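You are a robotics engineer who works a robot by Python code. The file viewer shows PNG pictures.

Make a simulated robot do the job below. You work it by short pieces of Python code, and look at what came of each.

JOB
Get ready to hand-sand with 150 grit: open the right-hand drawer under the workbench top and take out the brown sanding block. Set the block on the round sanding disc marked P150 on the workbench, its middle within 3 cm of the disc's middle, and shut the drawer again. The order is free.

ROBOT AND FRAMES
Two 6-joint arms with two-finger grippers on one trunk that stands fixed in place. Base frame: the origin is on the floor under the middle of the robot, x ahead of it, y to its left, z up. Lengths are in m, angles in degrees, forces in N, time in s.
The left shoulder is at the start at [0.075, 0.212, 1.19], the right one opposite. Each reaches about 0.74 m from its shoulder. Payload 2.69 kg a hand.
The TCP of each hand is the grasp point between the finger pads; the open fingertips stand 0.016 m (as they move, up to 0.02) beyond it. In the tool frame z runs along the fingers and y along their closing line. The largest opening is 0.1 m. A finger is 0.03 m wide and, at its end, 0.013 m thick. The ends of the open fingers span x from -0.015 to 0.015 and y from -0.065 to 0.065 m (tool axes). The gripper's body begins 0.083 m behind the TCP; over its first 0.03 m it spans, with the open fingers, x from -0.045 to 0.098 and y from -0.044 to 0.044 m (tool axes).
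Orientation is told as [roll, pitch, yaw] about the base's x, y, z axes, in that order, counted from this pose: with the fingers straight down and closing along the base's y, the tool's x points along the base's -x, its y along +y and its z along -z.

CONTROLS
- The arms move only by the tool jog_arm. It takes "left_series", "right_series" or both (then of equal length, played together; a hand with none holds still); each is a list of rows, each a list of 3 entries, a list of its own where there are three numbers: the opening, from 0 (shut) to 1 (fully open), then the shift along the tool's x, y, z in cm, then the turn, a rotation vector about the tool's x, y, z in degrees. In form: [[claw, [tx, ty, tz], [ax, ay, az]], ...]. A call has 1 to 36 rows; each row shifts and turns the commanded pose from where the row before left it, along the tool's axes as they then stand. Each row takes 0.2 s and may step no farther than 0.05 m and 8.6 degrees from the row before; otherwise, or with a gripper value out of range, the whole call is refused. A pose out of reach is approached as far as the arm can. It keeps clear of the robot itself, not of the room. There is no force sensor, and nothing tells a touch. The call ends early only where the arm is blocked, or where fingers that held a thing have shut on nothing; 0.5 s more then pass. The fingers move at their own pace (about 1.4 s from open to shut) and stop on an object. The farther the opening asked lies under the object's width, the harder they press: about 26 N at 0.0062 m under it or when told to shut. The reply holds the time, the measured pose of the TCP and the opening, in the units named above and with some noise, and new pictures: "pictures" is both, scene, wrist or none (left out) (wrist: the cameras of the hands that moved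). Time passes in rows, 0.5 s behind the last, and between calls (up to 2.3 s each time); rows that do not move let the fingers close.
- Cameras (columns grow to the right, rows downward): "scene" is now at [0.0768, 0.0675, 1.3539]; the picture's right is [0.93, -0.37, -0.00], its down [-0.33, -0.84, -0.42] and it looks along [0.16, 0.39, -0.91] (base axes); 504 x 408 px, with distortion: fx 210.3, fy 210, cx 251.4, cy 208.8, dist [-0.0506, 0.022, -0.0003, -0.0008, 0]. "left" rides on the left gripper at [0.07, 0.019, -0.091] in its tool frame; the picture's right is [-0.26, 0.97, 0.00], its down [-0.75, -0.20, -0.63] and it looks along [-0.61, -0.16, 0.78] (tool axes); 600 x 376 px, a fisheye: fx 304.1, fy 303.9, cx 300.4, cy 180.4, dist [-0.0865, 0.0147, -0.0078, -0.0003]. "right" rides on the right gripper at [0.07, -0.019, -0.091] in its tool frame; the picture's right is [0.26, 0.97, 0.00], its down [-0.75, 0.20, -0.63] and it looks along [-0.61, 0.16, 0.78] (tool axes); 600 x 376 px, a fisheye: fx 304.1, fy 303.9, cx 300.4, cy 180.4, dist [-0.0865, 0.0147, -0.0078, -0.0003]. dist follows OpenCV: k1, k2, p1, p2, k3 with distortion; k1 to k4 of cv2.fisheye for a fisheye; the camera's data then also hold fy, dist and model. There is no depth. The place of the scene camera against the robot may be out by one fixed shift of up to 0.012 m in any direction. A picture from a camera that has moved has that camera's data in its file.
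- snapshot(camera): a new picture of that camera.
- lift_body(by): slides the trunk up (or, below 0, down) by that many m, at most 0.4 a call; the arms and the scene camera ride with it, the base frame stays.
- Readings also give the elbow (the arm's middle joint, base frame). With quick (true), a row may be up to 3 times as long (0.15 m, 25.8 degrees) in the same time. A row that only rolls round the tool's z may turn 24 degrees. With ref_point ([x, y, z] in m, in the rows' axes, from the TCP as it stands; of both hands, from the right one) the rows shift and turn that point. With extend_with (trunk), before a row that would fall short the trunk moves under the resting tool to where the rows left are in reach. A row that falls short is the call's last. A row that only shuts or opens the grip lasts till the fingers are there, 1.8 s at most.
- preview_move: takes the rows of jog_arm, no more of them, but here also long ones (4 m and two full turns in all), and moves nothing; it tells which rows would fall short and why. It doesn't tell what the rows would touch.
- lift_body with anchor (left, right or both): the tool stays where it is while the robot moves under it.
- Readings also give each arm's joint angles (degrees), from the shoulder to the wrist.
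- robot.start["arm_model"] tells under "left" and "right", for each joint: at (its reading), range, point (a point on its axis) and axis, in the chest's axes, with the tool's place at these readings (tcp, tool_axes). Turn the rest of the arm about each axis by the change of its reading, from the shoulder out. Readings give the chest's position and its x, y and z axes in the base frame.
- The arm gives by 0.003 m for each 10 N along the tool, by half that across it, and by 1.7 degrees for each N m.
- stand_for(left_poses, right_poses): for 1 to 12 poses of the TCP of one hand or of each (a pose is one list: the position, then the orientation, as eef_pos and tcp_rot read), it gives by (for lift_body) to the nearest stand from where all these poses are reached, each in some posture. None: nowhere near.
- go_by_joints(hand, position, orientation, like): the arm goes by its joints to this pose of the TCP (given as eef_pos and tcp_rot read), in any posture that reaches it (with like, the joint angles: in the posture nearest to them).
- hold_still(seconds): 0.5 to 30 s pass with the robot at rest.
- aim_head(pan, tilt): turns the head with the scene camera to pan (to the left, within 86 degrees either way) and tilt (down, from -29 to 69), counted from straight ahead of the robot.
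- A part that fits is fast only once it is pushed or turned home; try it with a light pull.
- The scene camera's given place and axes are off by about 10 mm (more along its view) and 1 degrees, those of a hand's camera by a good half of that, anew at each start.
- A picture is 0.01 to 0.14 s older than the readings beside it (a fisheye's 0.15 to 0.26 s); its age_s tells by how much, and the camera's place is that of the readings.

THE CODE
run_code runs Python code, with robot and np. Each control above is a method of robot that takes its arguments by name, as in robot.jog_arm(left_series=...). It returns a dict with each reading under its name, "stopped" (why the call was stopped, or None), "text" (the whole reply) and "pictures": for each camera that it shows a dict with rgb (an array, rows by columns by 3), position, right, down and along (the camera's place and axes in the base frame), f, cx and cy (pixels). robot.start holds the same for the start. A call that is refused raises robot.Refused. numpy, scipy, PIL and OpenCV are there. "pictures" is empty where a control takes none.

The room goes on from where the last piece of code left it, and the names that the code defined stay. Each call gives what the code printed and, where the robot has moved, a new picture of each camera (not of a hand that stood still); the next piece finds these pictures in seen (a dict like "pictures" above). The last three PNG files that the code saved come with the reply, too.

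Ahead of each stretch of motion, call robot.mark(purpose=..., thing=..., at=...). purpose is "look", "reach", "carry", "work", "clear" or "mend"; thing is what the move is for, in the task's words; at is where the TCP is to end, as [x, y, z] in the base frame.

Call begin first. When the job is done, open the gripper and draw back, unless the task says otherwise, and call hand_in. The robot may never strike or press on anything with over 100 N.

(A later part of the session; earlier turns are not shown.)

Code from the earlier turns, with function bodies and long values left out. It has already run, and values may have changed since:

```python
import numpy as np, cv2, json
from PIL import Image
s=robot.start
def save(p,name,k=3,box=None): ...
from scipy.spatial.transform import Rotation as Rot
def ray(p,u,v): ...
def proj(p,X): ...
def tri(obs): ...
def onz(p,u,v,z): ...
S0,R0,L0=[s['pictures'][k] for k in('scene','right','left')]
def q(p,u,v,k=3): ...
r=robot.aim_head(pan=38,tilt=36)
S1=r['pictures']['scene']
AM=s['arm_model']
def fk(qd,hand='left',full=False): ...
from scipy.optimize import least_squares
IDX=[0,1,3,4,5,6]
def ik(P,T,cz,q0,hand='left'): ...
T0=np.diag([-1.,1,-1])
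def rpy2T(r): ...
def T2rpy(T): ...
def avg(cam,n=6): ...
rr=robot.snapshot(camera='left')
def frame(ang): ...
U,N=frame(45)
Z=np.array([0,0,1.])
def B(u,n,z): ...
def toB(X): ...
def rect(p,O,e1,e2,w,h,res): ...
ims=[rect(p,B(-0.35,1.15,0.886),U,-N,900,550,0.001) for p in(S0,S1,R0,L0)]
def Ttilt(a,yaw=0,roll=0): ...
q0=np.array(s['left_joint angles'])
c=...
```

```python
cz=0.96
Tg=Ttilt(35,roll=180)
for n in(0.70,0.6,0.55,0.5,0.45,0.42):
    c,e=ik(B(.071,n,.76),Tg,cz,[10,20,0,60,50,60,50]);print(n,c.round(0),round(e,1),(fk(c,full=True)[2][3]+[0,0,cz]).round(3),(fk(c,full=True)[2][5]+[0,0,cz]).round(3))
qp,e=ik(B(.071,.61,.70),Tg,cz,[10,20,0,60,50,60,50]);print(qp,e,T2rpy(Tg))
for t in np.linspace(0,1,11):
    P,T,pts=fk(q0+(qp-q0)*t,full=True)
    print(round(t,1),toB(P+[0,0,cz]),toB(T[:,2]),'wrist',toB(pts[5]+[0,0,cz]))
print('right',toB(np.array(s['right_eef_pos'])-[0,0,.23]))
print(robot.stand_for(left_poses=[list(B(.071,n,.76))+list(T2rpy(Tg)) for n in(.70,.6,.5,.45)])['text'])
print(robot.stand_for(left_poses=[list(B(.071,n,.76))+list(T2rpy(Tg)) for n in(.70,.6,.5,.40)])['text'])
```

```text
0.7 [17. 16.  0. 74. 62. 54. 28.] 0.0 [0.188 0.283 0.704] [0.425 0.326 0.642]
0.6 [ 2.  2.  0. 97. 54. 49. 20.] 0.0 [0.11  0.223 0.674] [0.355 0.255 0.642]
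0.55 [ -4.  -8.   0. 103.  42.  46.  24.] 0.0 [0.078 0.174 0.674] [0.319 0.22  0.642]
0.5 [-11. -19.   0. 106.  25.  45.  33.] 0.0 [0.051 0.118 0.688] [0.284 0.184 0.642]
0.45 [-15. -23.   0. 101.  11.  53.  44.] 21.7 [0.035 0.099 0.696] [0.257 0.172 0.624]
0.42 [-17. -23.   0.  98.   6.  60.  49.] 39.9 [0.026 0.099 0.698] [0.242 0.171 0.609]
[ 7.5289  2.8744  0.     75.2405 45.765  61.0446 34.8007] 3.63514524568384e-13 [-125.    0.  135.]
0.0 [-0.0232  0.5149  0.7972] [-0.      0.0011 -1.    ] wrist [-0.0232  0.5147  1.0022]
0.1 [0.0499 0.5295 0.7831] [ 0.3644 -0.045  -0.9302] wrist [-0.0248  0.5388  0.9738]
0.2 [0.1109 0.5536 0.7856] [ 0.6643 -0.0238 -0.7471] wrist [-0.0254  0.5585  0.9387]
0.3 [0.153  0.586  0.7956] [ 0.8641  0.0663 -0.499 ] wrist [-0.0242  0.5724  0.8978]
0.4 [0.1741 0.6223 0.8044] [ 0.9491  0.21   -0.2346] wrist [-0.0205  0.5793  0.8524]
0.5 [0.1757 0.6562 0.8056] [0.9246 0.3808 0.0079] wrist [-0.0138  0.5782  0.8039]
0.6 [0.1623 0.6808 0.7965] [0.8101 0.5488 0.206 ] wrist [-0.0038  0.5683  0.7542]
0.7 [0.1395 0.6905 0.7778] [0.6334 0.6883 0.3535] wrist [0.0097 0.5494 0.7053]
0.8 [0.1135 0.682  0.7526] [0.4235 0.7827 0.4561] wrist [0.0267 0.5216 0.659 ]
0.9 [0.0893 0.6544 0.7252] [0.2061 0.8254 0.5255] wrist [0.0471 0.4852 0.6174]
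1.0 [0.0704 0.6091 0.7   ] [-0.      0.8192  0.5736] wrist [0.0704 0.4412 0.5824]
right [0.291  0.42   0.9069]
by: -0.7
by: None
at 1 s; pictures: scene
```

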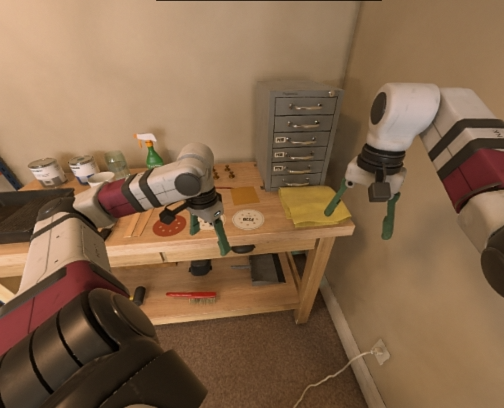

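```python
import time
t0=time.time()
for roll in(0,180):
  for a in(20,35):
    for yaw in(0,-15):
        T=Ttilt(a,yaw,roll);out=[]
        for nend in(.52,.48,.44,.40):
            out.append(robot.stand_for(left_poses=[list(B(.071,n,.76))+list(T2rpy(T)) for n in(.70,.6,nend)])['by'])
        print(roll,a,yaw,out,round(time.time()-t0))
```

```text
0 20 0 [-0.3, -0.2, -0.7, None] 0
0 20 -15 [-0.3, -0.3, -0.2, -0.7] 1
0 35 0 [-0.4, -0.4, -0.7, None] 1
0 35 -15 [-0.3, -0.3, -0.3, -0.7] 1
180 20 0 [-0.6, -0.2, -0.7, None] 2
180 20 -15 [-0.3, -0.3, -0.2, -0.7] 2
180 35 0 [-0.5, -0.3, -0.7, None] 2
180 35 -15 [-0.3, -0.3, -0.3, -0.7] 3
at 1 s; pictures: scene
```

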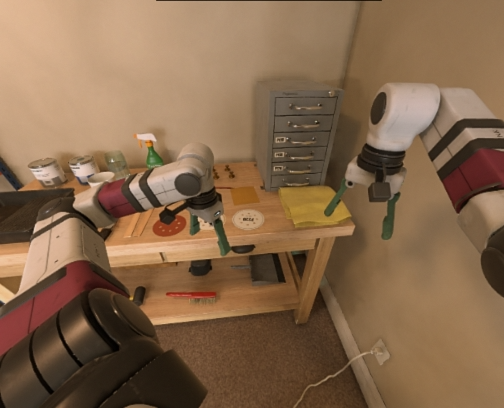

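```python
def Th(a,b): return Ttilt(a,roll=180)@Rot.from_euler('y',b,degrees=True).as_matrix()
cz=0.94
for b in(15,25):
  print('b',b)
  for n in(0.70,0.55,0.5,0.46,0.42):
    c,e=ik(B(.071,n,.76),Th(38,b),cz,[10,20,0,60,50,60,50]);print(n,c.round(0),round(e,1),(fk(c,full=True)[2][3]+[0,0,cz]).round(3),(fk(c,full=True)[2][5]+[0,0,cz]).round(3))
for pre in[(.02,.59,.68),(.02,.56,.68)]:
  qp,e=ik(B(*pre),Th(38,18),cz,[10,20,0,60,50,60,50]);print(qp,e)
  for t in np.linspace(0,1,11):
    P,T,pts=fk(q0+(qp-q0)*t,full=True);P=P+[0,0,cz]
    tips=[toB(P+T@[x,y,.016]) for x in(-.015,.015) for y in(-.065,.065)]
    print(round(t,1),toB(P),max(tips,key=lambda x:x[1]),'wrist',toB(pts[5]+[0,0,cz]),'cam',toB(P+T@[.1,.02,-.1]),'elb',toB(pts[3]+[0,0,cz]))
```

```text
b 15
0.7 [12. 21.  0. 81. 54. 42. 37.] 0.0 [0.159 0.314 0.684] [0.396 0.372 0.638]
0.55 [ -9.  -1.   0. 110.  35.  33.  33.] 0.0 [0.05  0.207 0.652] [0.29  0.266 0.638]
0.5 [-15. -13.   0. 112.  13.  34.  47.] 0.0 [0.026 0.147 0.662] [0.255 0.23  0.638]
0.46 [-21. -22.   0. 111.  -4.  38.  59.] 0.0 [0.009 0.101 0.68 ] [0.227 0.202 0.638]
0.42 [-25. -23.   0. 109. -12.  47.  66.] 20.9 [-0.008  0.096  0.686] [0.203 0.2   0.625]
b 25
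0.7 [ 9. 25.  0. 81. 44. 36. 49.] 0.0 [0.145 0.332 0.688] [0.379 0.402 0.646]
0.55 [-12.   5.   0. 112.  29.  27.  43.] 0.0 [0.035 0.235 0.654] [0.273 0.296 0.646]
0.5 [-18.  -7.   0. 113.   6.  29.  58.] 0.0 [0.009 0.176 0.66 ] [0.238 0.261 0.646]
0.46 [-23. -16.   0. 113. -11.  34.  69.] 0.0 [-0.009  0.131  0.673] [0.21  0.233 0.646]
0.42 [-30. -23.   0. 113. -23.  41.  77.] 3.9 [-0.024  0.095  0.692] [0.182 0.21  0.644]
[-6.7738 11.0819  0.     83.6601 31.3594 51.8436 52.2045] 2.2409706631656166e-13
0.0 [-0.0232  0.5149  0.7772] [-0.0586  0.5714  0.7613] wrist [-0.0232  0.5147  0.9822] cam [-0.108   0.4581  0.8772] elb [-0.2535  0.4441  0.9152]
0.1 [0.0389 0.5313 0.7578] [0.0053 0.5832 0.7281] wrist [-0.0277  0.536   0.9516] cam [-0.0678  0.4679  0.8285] elb [-0.2472  0.4414  0.8785]
0.2 [0.0894 0.5557 0.751 ] [0.0606 0.6029 0.7104] wrist [-0.033   0.5528  0.9154] cam [-0.0255  0.4798  0.7888] elb [-0.2401  0.4335  0.8426]
0.3 [0.1232 0.5862 0.7505] [0.1007 0.6297 0.7024] wrist [-0.0386  0.564   0.8744] cam [0.0138 0.4947 0.7565] elb [-0.2321  0.4207  0.8081]
0.4 [0.1384 0.6185 0.7505] [0.1224 0.6599 0.6982] wrist [-0.044   0.5685  0.8295] cam [0.046  0.5118 0.7289] elb [-0.2232  0.4033  0.7758]
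0.5 [0.1362 0.6469 0.7471] [0.1256 0.688  0.6933] wrist [-0.0487  0.5655  0.7822] cam [0.069  0.5286 0.7034] elb [-0.2133  0.3818  0.7463]
0.6 [0.1202 0.6656 0.7388] [0.1133 0.7083 0.6855] wrist [-0.0522  0.5548  0.7338] cam [0.0826 0.5418 0.6783] elb [-0.2023  0.3566  0.7201]
0.7 [0.0955 0.6705 0.7259] [0.0903 0.7159 0.6747] wrist [-0.0539  0.536   0.6859] cam [0.0882 0.5478 0.6531] elb [-0.1901  0.3284  0.6977]
0.8 [0.0676 0.6592 0.7103] [0.0622 0.708  0.6624] wrist [-0.0534  0.5095  0.6399] cam [0.0883 0.5441 0.6284] elb [-0.1767  0.2979  0.6795]
0.9 [0.0411 0.6316 0.6943] [0.0341 0.6839 0.6505] wrist [-0.0503  0.4757  0.5975] cam [0.0858 0.5289 0.6057] elb [-0.162   0.2657  0.6658]
1.0 [0.0194 0.5891 0.68  ] [0.01   0.6447 0.641 ] wrist [-0.044   0.4355  0.5599] cam [0.0836 0.5021 0.5867] elb [-0.146   0.2326  0.6568]
[-10.9805   7.0753   0.      88.3252  27.3019  51.2574  52.2402] 4.042034663106252e-13
0.0 [-0.0232  0.5149  0.7772] [-0.0586  0.5714  0.7613] wrist [-0.0232  0.5147  0.9822] cam [-0.108   0.4581  0.8772] elb [-0.2535  0.4441  0.9152]
0.1 [0.0389 0.529  0.755 ] [0.0055 0.581  0.7253] wrist [-0.0274  0.5342  0.9489] cam [-0.0681  0.4662  0.8258] elb [-0.2475  0.4405  0.8761]
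0.2 [0.0895 0.5503 0.7456] [0.061  0.5977 0.705 ] wrist [-0.0325  0.5487  0.9103] cam [-0.026   0.4754  0.7838] elb [-0.2408  0.431   0.838 ]
0.3 [0.1236 0.5774 0.7429] [0.1014 0.6211 0.6949] wrist [-0.0381  0.5571  0.8673] cam [0.0132 0.4871 0.7494] elb [-0.2333  0.4158  0.8016]
0.4 [0.1391 0.6062 0.7414] [0.1234 0.6477 0.6891] wrist [-0.0436  0.5584  0.8211] cam [0.0454 0.5005 0.7203] elb [-0.2249  0.3954  0.7679]
0.5 [0.1372 0.6311 0.7374] [0.1269 0.6722 0.6834] wrist [-0.0485  0.552   0.7731] cam [0.0686 0.5135 0.6941] elb [-0.2154  0.3704  0.7375]
0.6 [0.1213 0.6465 0.7291] [0.1148 0.6891 0.6758] wrist [-0.0522  0.5375  0.7248] cam [0.0823 0.5229 0.669 ] elb [-0.2047  0.3414  0.7112]
0.7 [0.0966 0.6482 0.7173] [0.0917 0.6935 0.6661] wrist [-0.0542  0.515   0.6779] cam [0.088  0.5255 0.6448] elb [-0.1927  0.3092  0.6894]
0.8 [0.0683 0.634  0.7037] [0.0632 0.6827 0.6557] wrist [-0.0538  0.485   0.6338] cam [0.0881 0.5186 0.622 ] elb [-0.1791  0.2748  0.6726]
0.9 [0.0414 0.6038 0.6906] [0.0346 0.6561 0.6467] wrist [-0.0506  0.4481  0.594 ] cam [0.0857 0.5008 0.6021] elb [-0.164   0.239   0.6611]
1.0 [0.0194 0.5591 0.68  ] [0.01   0.6147 0.641 ] wrist [-0.044   0.4055  0.5599] cam [0.0836 0.4721 0.5867] elb [-0.1472  0.2028  0.655 ]
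at 1 s; pictures: none, as the robot has not moved
```

```python
L0=avg('left');R0=avg('right');S1=avg('scene')
st0=r
robot.mark(purpose="reach",thing="right-hand drawer",at=[0.3488,0.3812,0.8165])
r=robot.lift_body(by=-0.21);print(r['text']);st1=r
L1=avg('left');R1=avg('right');S2=avg('scene')
def zoom(p,X,name,w=50,h=35,k=10):
    c=proj(p,X)[0];box=(int(c[0])-w,int(c[1])-h,int(c[0])+w,int(c[1])+h);save(p,name,k,box);print(name,box,k);return box
save(L1,'a.png',3);save(R1,'b.png',3);save(S2,'c.png',3)
```

```text
t: 4.7
left_eef_pos: [0.3477, 0.3812, 0.8175]
left_tcp_rot: [0.1, -0.1, 0.0]
left_finger_gap: 0.1003
left_joint angles: [16.1, 82.6, 0.0, 131.8, 95.4, -105.8, 48.4]
left_elbow: [0.1331, 0.4907, 0.9546]
right_eef_pos: [0.5026, 0.0914, 0.9273]
right_tcp_rot: [0.0, 0.0, 0.0]
right_finger_gap: 0.1003
right_joint angles: [106.5, -5.3, 0.0, 14.9, -156.1, 111.7, -147.3]
right_elbow: [0.3337, -0.0715, 1.0684]
trunk travel left (down, up): [-0.537, 0.403]
chest position: [-0.0004, 0.0004, 0.9801]
chest axes: [[1.0, 0.0, 0.0001], [0.0, 1.0, 0.0], [-0.0001, 0.0, 1.0]]
head pan, tilt: [37.9, 35.9]
at 5 s; pictures: scene, right, left, a.png, b.png, c.png
```

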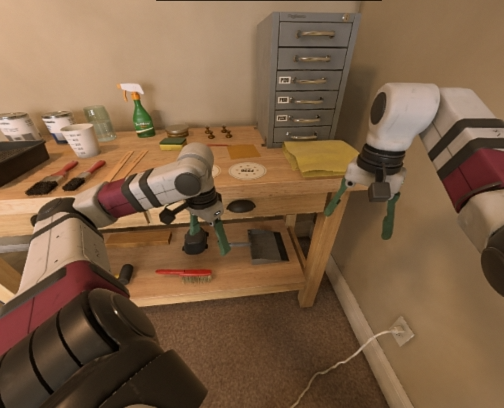

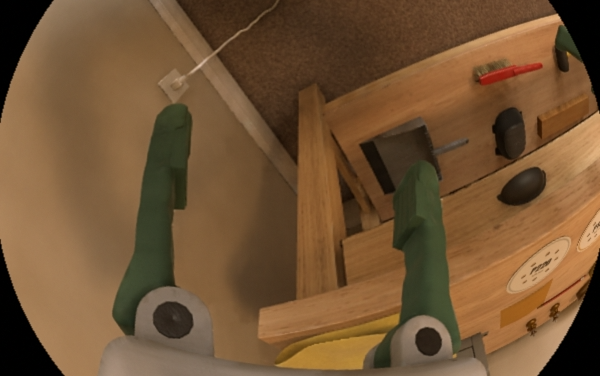

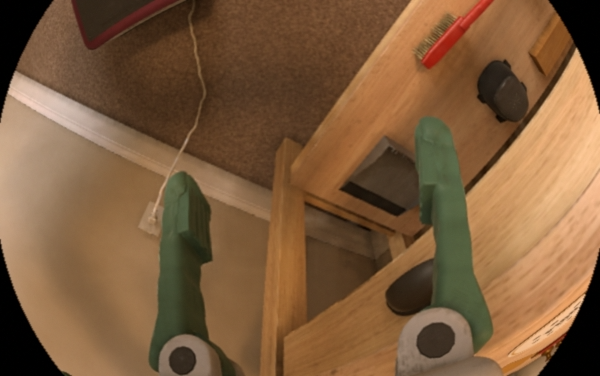

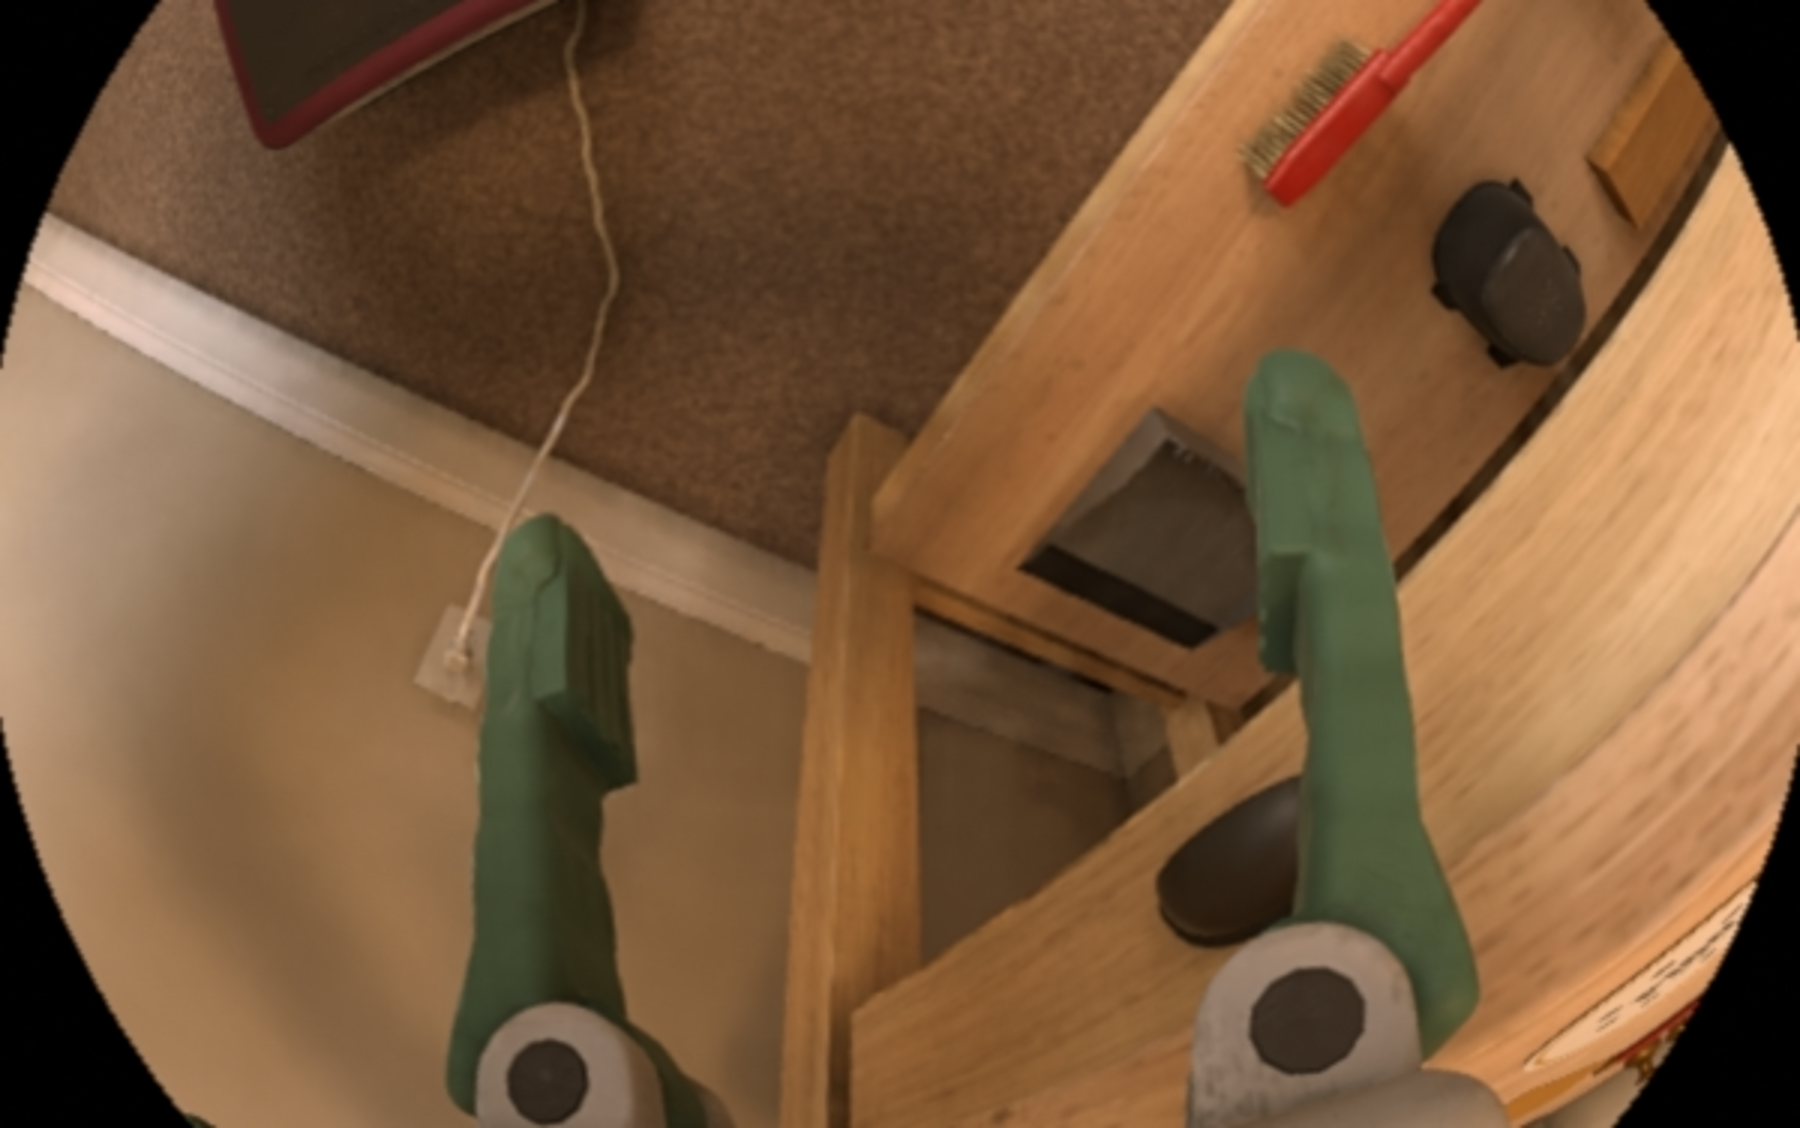

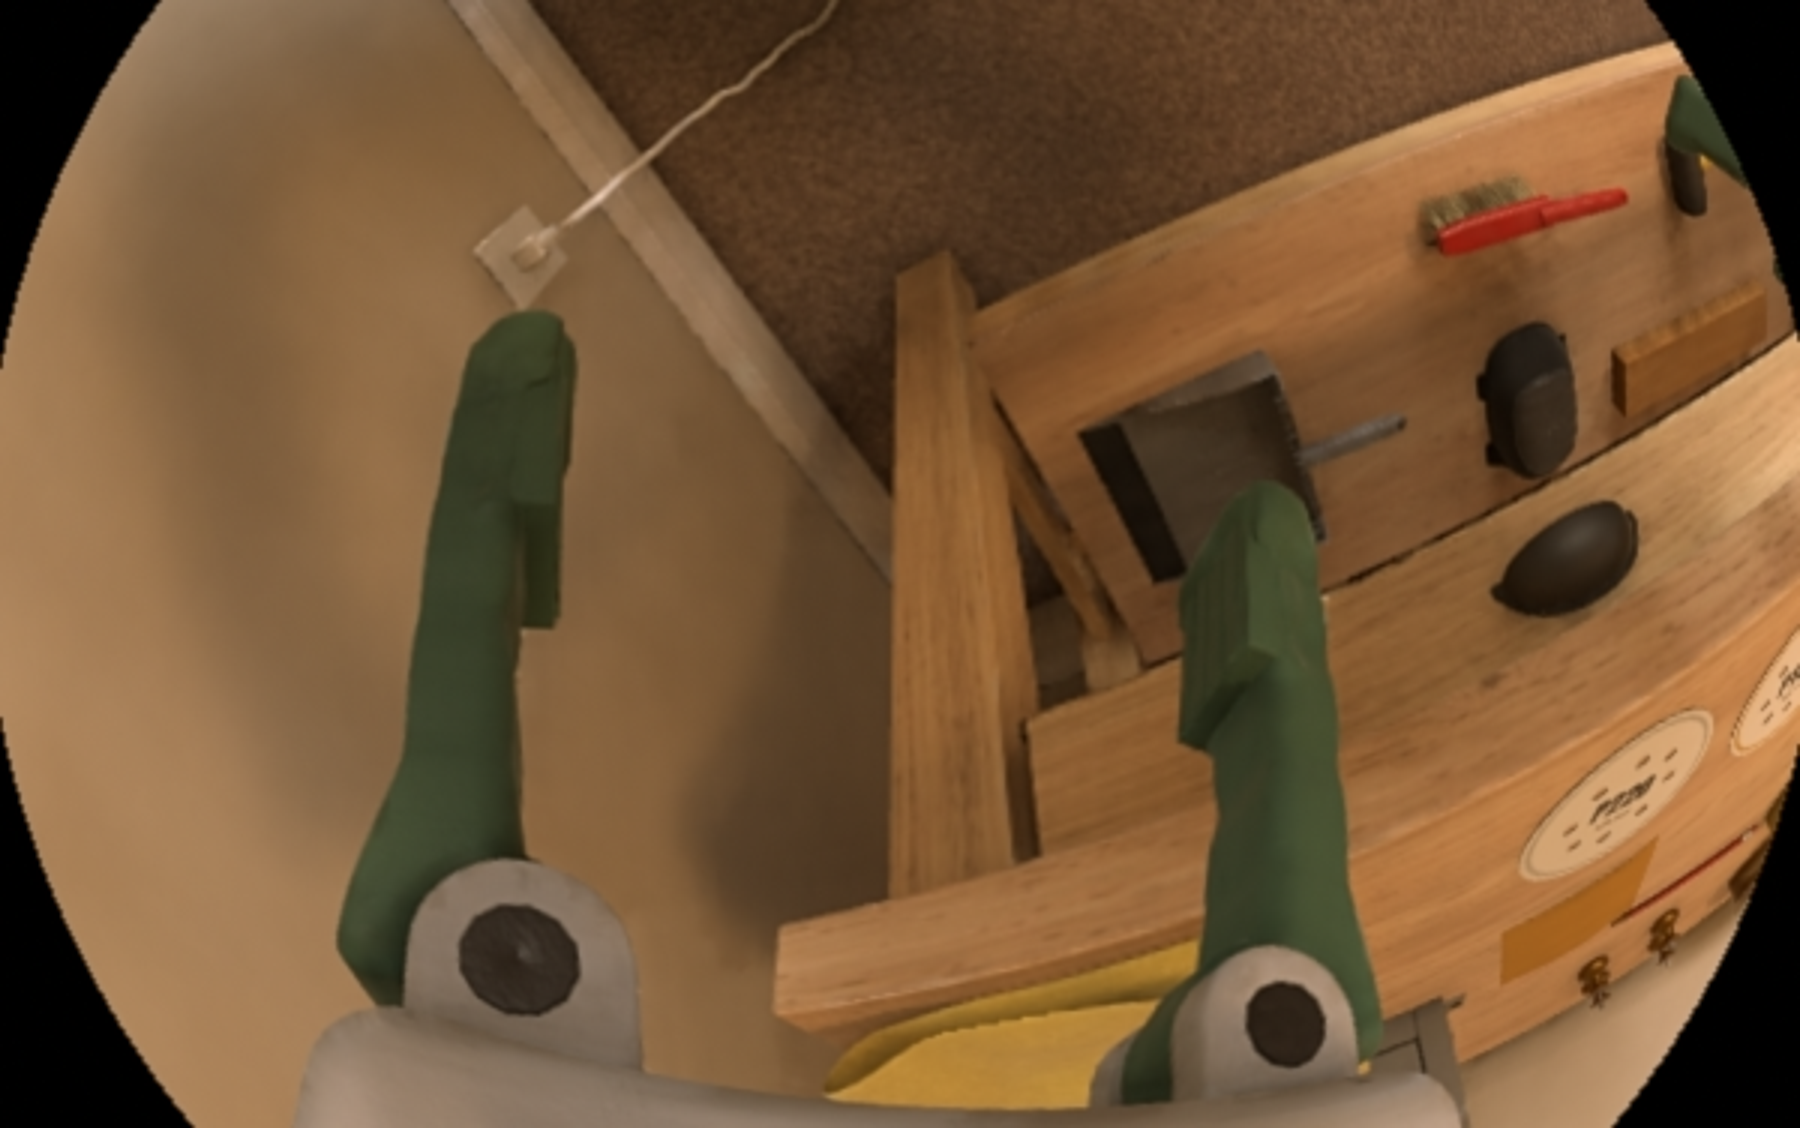

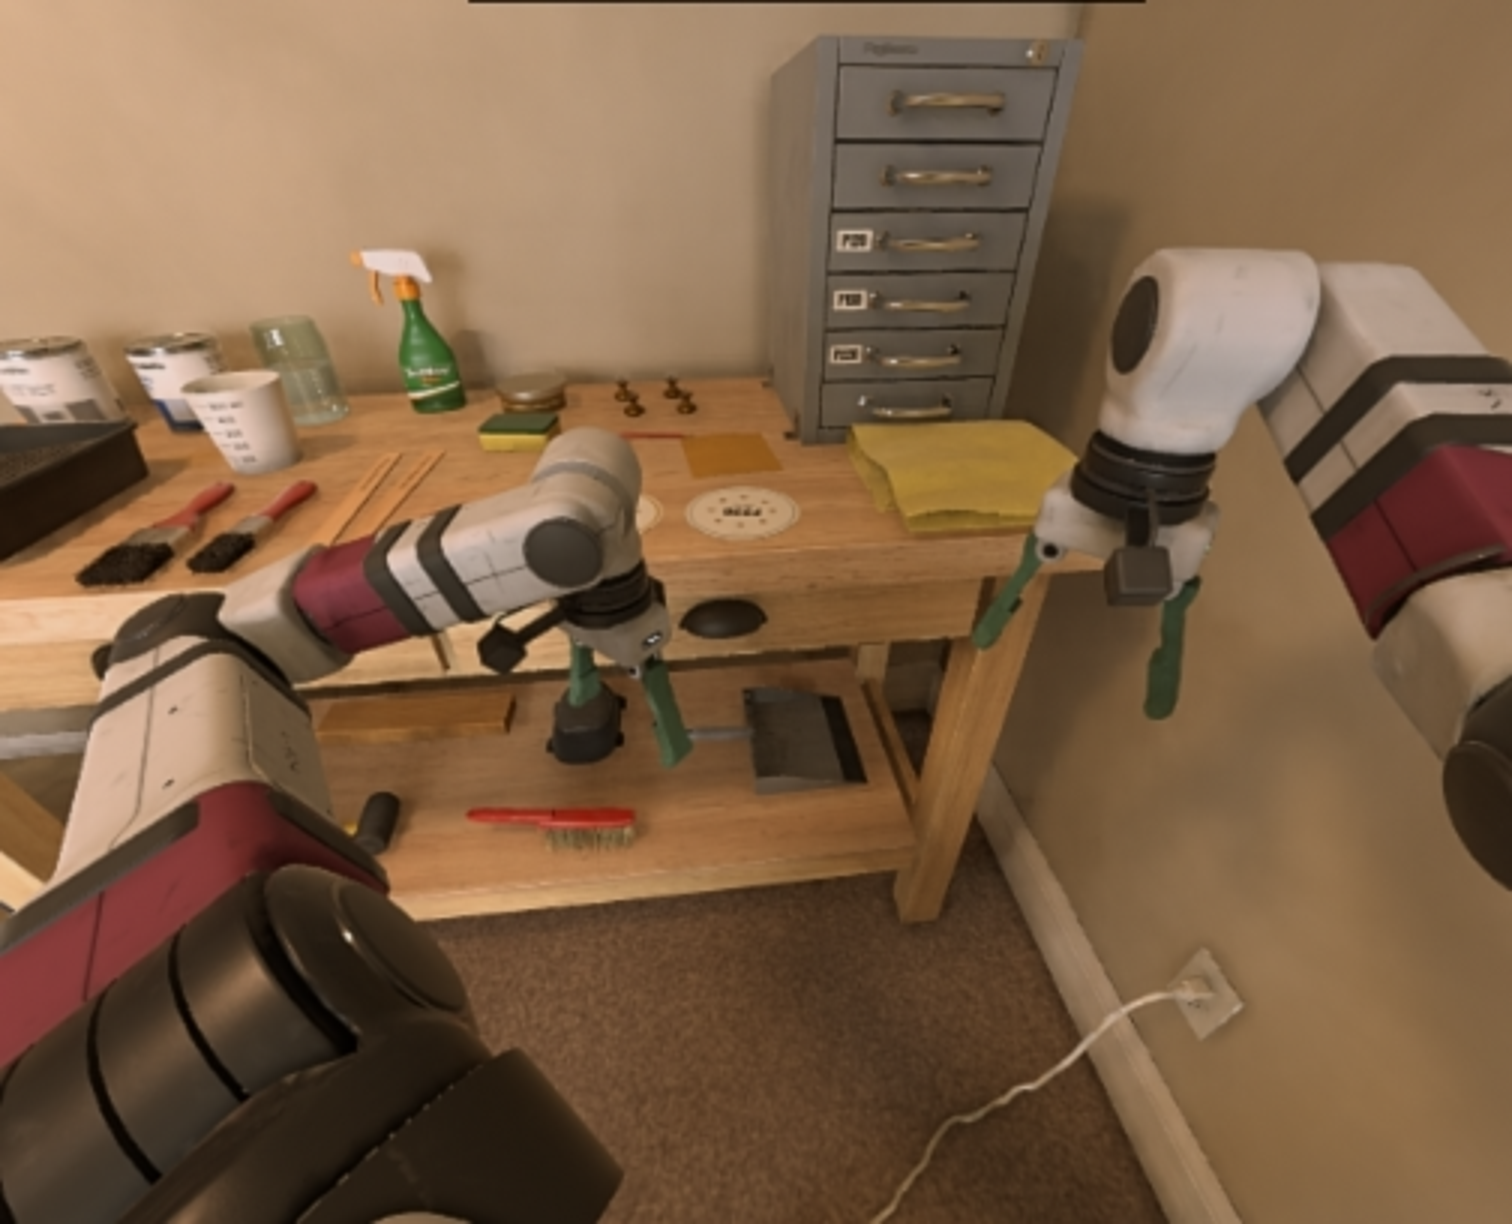

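```python
V={'S0':S0,'S1':S1,'S2':S2,'R0':R0,'R1':R1,'L0':L0,'L1':L1}
F={
'P150':dict(S0=(955,287),R0=(1634,439),L0=(1469,517)),
'P220':dict(S0=(1080,330),S1=(744,658),S2=(743,512),R0=(1465,519),R1=(1620,799),L0=(1216,736)),
'red':dict(S0=(823,257),S1=(508,676),R0=(1751,356),L0=(1658,247)),
'ct':dict(S0=(1481,515),S1=(1065,676),R0=(804,682),R1=(775,1014),L0=(714,990)),
'cb':dict(S0=(1432,541),S1=(1057,705),R0=(808,626),R1=(779,927),L0=(717,940)),
'dBR':dict(S0=(1238,528),S1=(942,747),S2=(972,636),R0=(1000,495),R1=(1026,717),L0=(862,750),L1=(853,1011)),
'dBL':dict(S0=(772,374),S1=(500,786),S2=(450,672),R0=(1655,205),L0=(1462,35)),
'pFR':dict(S0=(1153,284),S1=(780,608),S2=(782,470),R0=(1400,665),R1=(1501,934),L0=(1270,851)),
'pFL':dict(S0=(1052,263),S1=(698,616),S2=(690,478),R0=(1533,593),R1=(1655,838)),
'pBR':dict(S0=(1158,213),S1=(763,559),S2=(763,433),R0=(1425,759),R1=(1502,985)),
'duF':dict(S0=(1063,590),S1=(858,848),S2=(867,783),R0=(1051,342),R1=(1078,433),L0=(1000,451),L1=(1017,569)),
'duB':dict(S0=(1087,500),S2=(840,696),R1=(1154,583),L1=(1193,649)),
'legL':dict(S0=(1033,705),S1=(887,973),S2=(901,922),R0=(942,201),R1=(948,250),L0=(863,336),L1=(858,412)),
'legR':dict(S0=(1056,717),S1=(921,968),S2=(937,920),R0=(899,222),R1=(897,274),L0=(838,377),L1=(829,459)),
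'sock':dict(S0=(1250,905),S1=(1148,1094),S2=(1202,1041),R0=(559,178),R1=(472,250),L1=(414,681)),
'sock2':dict(S0=(1253,857),S1=(1173,1068),S2=(1243,1006),R0=(598,226),R1=(524,310)),
}
def corr(p,c):
    M=np.stack([p['right'],p['down'],p['along']],1);u_,_,vt=np.linalg.svd(M);M=u_@vt
    M2=M@Rot.from_rotvec(c[3:6]).as_matrix();o=dict(p)
    o['position']=p['position']+M@c[:3];o['right'],o['down'],o['along']=M2.T
    return o
CI={'S':0,'R':1,'L':2}
def BA(F,extra=None,sig=None):
    names=list(F);X0=np.array([tri([q(V[k],*uv) for k,uv in F[n].items()])[0] for n in names])
    ob={k:[(i,(np.array(F[n][k])+.5)/3-.5,(sig or {}).get(n,.5)) for i,n in enumerate(names) if k in F[n]] for k in V}
    ob={k:v for k,v in ob.items() if v};ks=list(ob)
    def f(x):
        C=x[:18].reshape(3,6);E=x[18:18+6*len(ks)].reshape(-1,6);X=x[18+6*len(ks):].reshape(-1,3);res=[]
        for j,k in enumerate(ks):
            o=ob[k];p=corr(V[k],C[CI[k[0]]]+E[j])
            res.append(((proj(p,X[[a[0] for a in o]])-np.array([a[1] for a in o]))/np.array([a[2] for a in o])[:,None]).ravel())
        res.append((C/np.array([[.008]*3+[.012]*3,[.004]*3+[.007]*3,[.004]*3+[.007]*3])).ravel())
        res.append((E/np.array([.0006]*3+[.0012]*3)).ravel())
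        if extra: res.append(extra(C,dict(zip(names,X))))
        return np.concatenate(res)
    r=least_squares(f,np.r_[np.zeros(18+6*len(ks)),X0.ravel()],loss='soft_l1',f_scale=2,x_scale=.01)
    C=r.x[:18].reshape(3,6);X=r.x[18+6*len(ks):].reshape(-1,3)
    sd=np.sqrt(np.diag(np.linalg.inv(r.jac.T@r.jac)))
    print('rms',np.sqrt(np.mean(r.fun**2)));print(np.c_[C[:,:3]*1000,np.degrees(C[:,3:])].round(2));print((sd[:18].reshape(3,6)*[1000,1000,1000,57,57,57]).round(2))
    return C,dict(zip(names,X))
C,X=BA(F)
for n in X:print(n,toB(X[n]))
def cc(k): return corr(V[k],C[CI[k[0]]])
nf=(toB(X['dBR'])[1]+toB(X['dBL'])[1])/2
ims=[rect(cc(k),B(-0.03,nf,0.85),U,-Z,800,600,0.00025) for k in('S2','R1','L1','R0')]
Image.fromarray(np.vstack([np.hstack(ims[:2]),np.hstack(ims[2:])])).save('a.png')
```

```text
rms 3.593556511806801
[[ 4.37 12.   -9.   -0.95 -0.64 -0.31]
 [ 1.68 -1.86 -2.29 -0.14 -0.36  0.07]
 [-4.83 -3.58  0.92  0.08  0.74  0.05]]
[[3.29 2.88 2.68 0.2  0.22 0.18]
 [2.58 2.47 2.76 0.19 0.2  0.21]
 [2.88 2.89 2.9  0.18 0.23 0.23]]
P150 [-0.0446  0.7654  0.8729]
P220 [0.1053 0.7517 0.8753]
red [-0.1961  0.7592  0.8691]
ct [0.5006 0.6664 0.8736]
cb [0.5015 0.6652 0.8276]
dBR [0.3883 0.722  0.7006]
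dBL [-0.2416  0.728   0.6984]
pFR [0.1667 0.8614 0.8757]
pFL [0.0529 0.8569 0.8729]
pBR [0.1557 0.9924 0.8771]
duF [0.3462 0.8693 0.2387]
duB [0.3496 1.1188 0.2288]
legL [ 0.403   0.7158 -0.0068]
legR [ 0.4718  0.713  -0.0005]
sock [0.6596 0.3666 0.3832]
sock2 [0.8066 0.4483 0.1632]
at 5 s; pictures: a.png
```

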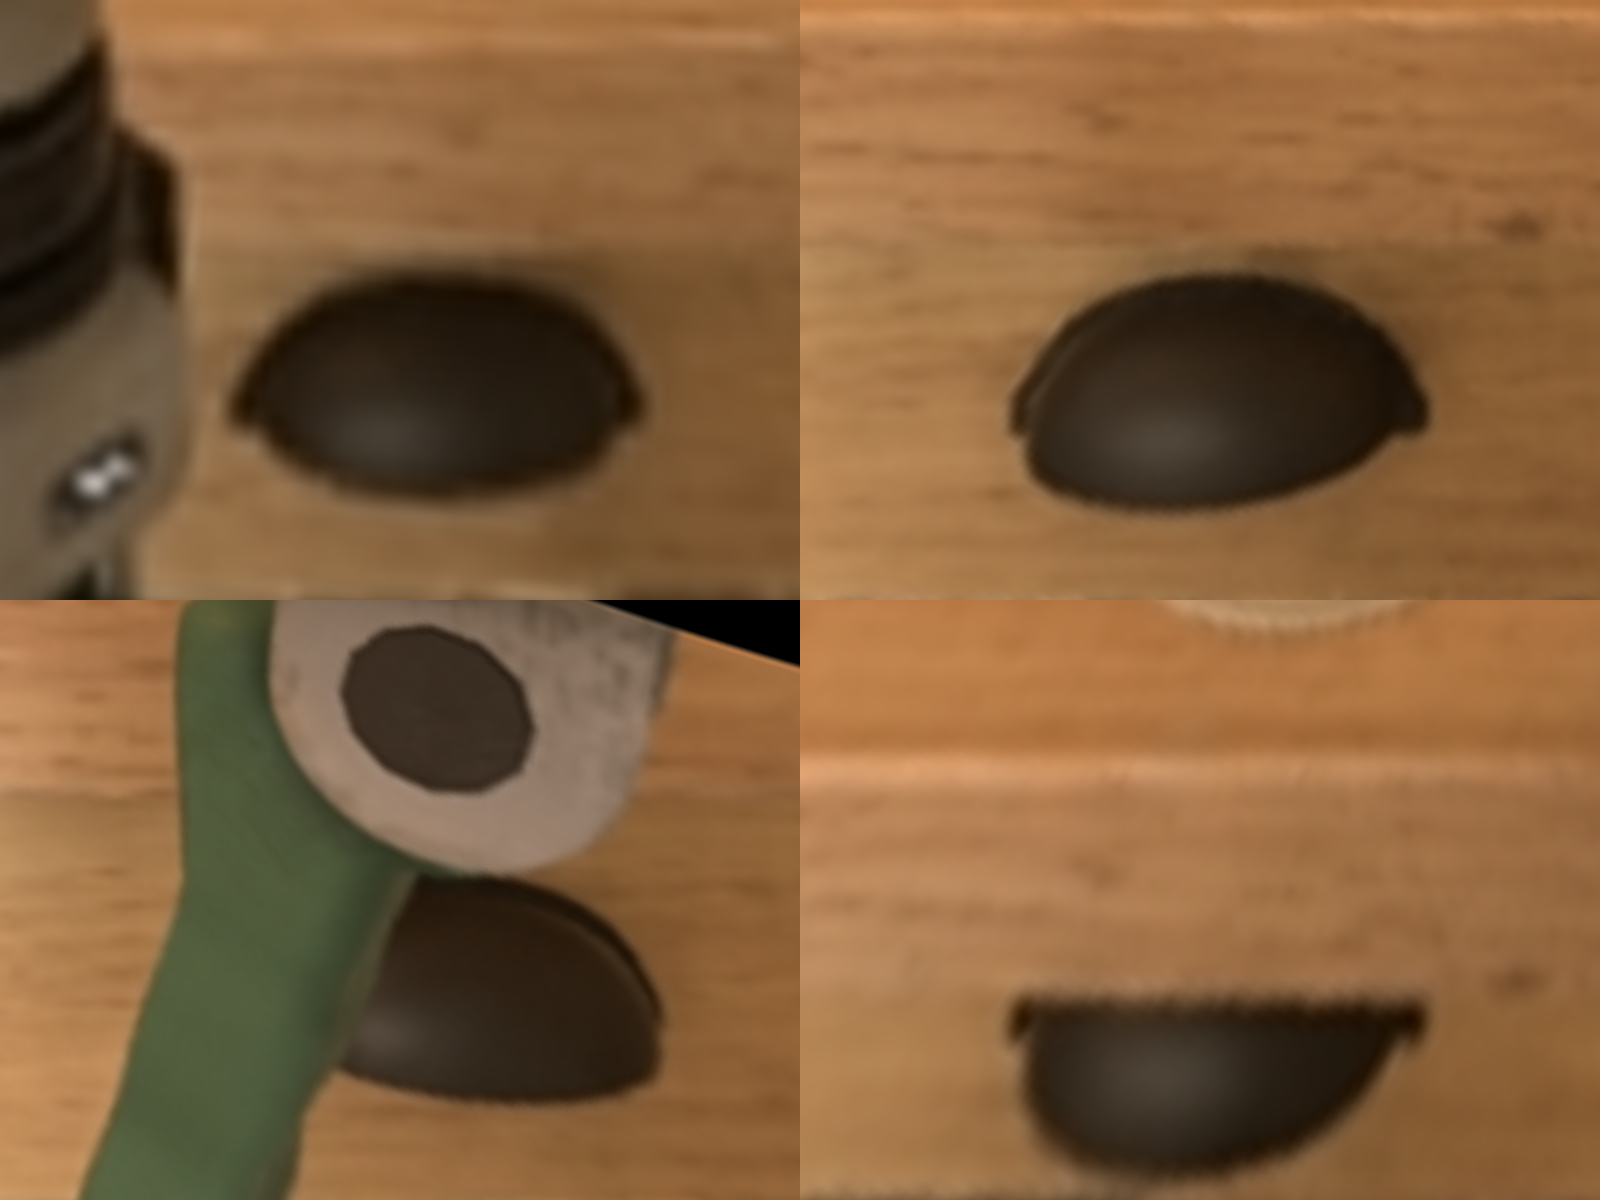

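```python
del F['sock'],F['sock2']
def ex(C,X):
    zs=np.array([X[n][2] for n in('P150','P220','red','ct','pFR','pFL','pBR')])
    return np.r_[(zs-zs.mean())/.001,X['legL'][2]/.002,X['legR'][2]/.002,(X['dBR'][2]-X['dBL'][2])/.001]
C,X=BA(F,ex)
for n in X:print(n,toB(X[n]),{k:(proj(cc(k),X[n])[0]-((np.array(uv)+.5)/3-.5)).round(1).tolist() for k,uv in F[n].items()})
nf=(toB(X['dBR'])[1]+toB(X['dBL'])[1])/2
ims=[rect(cc(k),B(-0.03,nf,0.85),U,-Z,800,600,0.00025) for k in('S2','R1','L1','R0')]
Image.fromarray(np.vstack([np.hstack(ims[:2]),np.hstack(ims[2:])])).save('a.png')
cz=.98
for pre in[(.0,.565,.68)]:
  qp,e=ik(B(*pre),Th(40,18),cz,[10,20,0,60,50,60,50]);print(qp,e)
  for t in np.linspace(0,1,11):
    P,T,pts=fk(q0+(qp-q0)*t,full=True);P=P+[0,0,cz]
    tips=[max([toB(P+T@[x,y,.016]) for x in(-.015,.015)],key=lambda x:x[1]) for y in(-.065,.065)]
    print(round(t,1),toB(P),tips,'elb',(pts[3]+[0,0,cz]).round(3))
```

```text
rms 0.8126802173041261
[[-0.63  9.19 -9.38 -1.14 -0.19 -0.1 ]
 [-2.28  1.51 -2.52  0.03 -0.25 -0.13]
 [-4.76 -1.05  0.83  0.1   0.51 -0.1 ]]
[[3.18 2.72 2.64 0.18 0.2  0.17]
 [2.53 2.34 2.65 0.17 0.18 0.2 ]
 [2.85 2.59 2.83 0.16 0.19 0.22]]
P150 [-0.0427  0.7638  0.8748] {'S0': [-1.4, -0.8], 'R0': [-0.0, 0.5], 'L0': [-0.6, 0.2]}
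P220 [0.1074 0.7523 0.8755] {'S0': [0.4, -0.1], 'S1': [0.2, 0.5], 'S2': [-0.2, 0.2], 'R0': [-0.4, -0.1], 'R1': [0.3, -0.1], 'L0': [0.1, 0.1]}
red [-0.1918  0.7534  0.8746] {'S0': [0.4, -0.7], 'S1': [-0.2, 0.5], 'R0': [0.2, -0.2], 'L0': [-0.0, 0.2]}
ct [0.5034 0.6664 0.8751] {'S0': [0.5, -0.7], 'S1': [0.1, 0.8], 'R0': [-0.1, -0.1], 'R1': [0.4, -0.5], 'L0': [-0.2, 0.9]}
cb [0.5042 0.6648 0.8292] {'S0': [0.3, -0.0], 'S1': [-0.3, 0.2], 'R0': [-0.2, 0.0], 'R1': [0.2, 0.3], 'L0': [-0.1, -0.3]}
dBR [0.391  0.7213 0.7018] {'S0': [-1.0, 0.2], 'S1': [-0.6, 0.4], 'S2': [-0.9, 0.0], 'R0': [-1.0, -0.1], 'R1': [0.4, 0.6], 'L0': [-0.5, 1.5], 'L1': [0.3, -0.5]}
dBL [-0.2382  0.7253  0.7019] {'S0': [0.8, -0.4], 'S1': [-0.1, 0.3], 'S2': [1.9, 0.4], 'R0': [-0.2, 0.2], 'L0': [0.5, -0.8]}
pFR [0.169  0.8623 0.8755] {'S0': [-0.0, -0.3], 'S1': [-0.3, -0.3], 'S2': [0.2, -0.1], 'R0': [-0.5, 1.2], 'R1': [0.5, -0.4], 'L0': [-0.6, -0.7]}
pFL [0.0552 0.8551 0.8746] {'S0': [0.3, -1.0], 'S1': [0.7, 0.1], 'S2': [0.3, -0.2], 'R0': [-0.5, 0.2], 'R1': [0.9, -0.6]}
pBR [0.1576 0.9955 0.8757] {'S0': [0.6, -0.0], 'S1': [-1.1, 0.3], 'S2': [-1.0, -0.2], 'R0': [-0.5, 0.1], 'R1': [-0.1, -0.3]}
duF [0.3482 0.8652 0.242 ] {'S0': [0.5, 0.2], 'S1': [-0.4, 0.0], 'S2': [0.3, 0.3], 'R0': [-0.3, -0.1], 'R1': [0.4, -0.3], 'L0': [-0.2, 0.3], 'L1': [0.5, -0.1]}
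duB [0.3519 1.1136 0.2318] {'S0': [0.2, 0.2], 'S2': [-0.1, 0.5], 'R1': [0.4, 0.3], 'L1': [0.1, -0.1]}
legL [ 0.4044  0.7106 -0.0003] {'S0': [-2.2, -0.1], 'S1': [0.4, -0.3], 'S2': [0.5, 0.5], 'R0': [-0.2, -0.5], 'R1': [0.4, -0.1], 'L0': [0.4, 0.3], 'L1': [0.0, 0.6]}
legR [0.4749 0.7094 0.0005] {'S0': [0.3, 0.0], 'S1': [-0.3, 0.1], 'S2': [0.1, -0.2], 'R0': [-0.6, -0.1], 'R1': [0.1, 0.5], 'L0': [0.2, -0.4], 'L1': [-0.1, -0.5]}
[-6.6577  9.4512  0.     69.8299 24.7823 65.7264 59.3699] 2.8058854465023876e-13
0.0 [-0.0232  0.5149  0.8172] [array([0.0334, 0.4796, 0.8012]), array([-0.0586,  0.5714,  0.8013])] elb [0.135 0.493 0.955]
0.1 [0.0416 0.539  0.7986] [array([0.1044, 0.5122, 0.8052]), array([0.0068, 0.5896, 0.768 ])] elb [0.137 0.487 0.918]
0.2 [0.0907 0.5738 0.7923] [array([0.1514, 0.5573, 0.8196]), array([0.0601, 0.6184, 0.7501])] elb [0.137 0.476 0.881]
0.3 [0.1183 0.6147 0.79  ] [array([0.1707, 0.6078, 0.8338]), array([0.0939, 0.6549, 0.7401])] elb [0.134 0.46  0.846]
0.4 [0.1239 0.6544 0.7852] [array([0.1642, 0.6542, 0.8408]), array([0.1058, 0.6925, 0.7311])] elb [0.128 0.441 0.813]
0.5 [0.1112 0.6847 0.7745] [array([0.1384, 0.6871, 0.8374]), array([0.0982, 0.723 , 0.7191])] elb [0.12  0.418 0.783]
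0.6 [0.0866 0.6989 0.7577] [array([0.102 , 0.7   , 0.8245]), array([0.0768, 0.7395, 0.7033])] elb [0.11  0.391 0.757]
0.7 [0.0578 0.6935 0.737 ] [array([0.0637, 0.6899, 0.8052]), array([0.0492, 0.7377, 0.6852])] elb [0.098 0.362 0.735]
0.8 [0.0311 0.6678 0.7154] [array([0.0304, 0.6573, 0.7831]), array([0.0224, 0.7163, 0.6676])] elb [0.086 0.33  0.717]
0.9 [0.0111 0.6236 0.6957] [array([0.0056, 0.6051, 0.7615]), array([0.0018, 0.6764, 0.6529])] elb [0.074 0.295 0.704]
1.0 [-0.0006  0.5641  0.68  ] [array([-0.01  ,  0.5375,  0.7426]), array([-0.01  ,  0.6211,  0.643 ])] elb [0.062 0.26  0.695]
at 5 s; pictures: a.png
```

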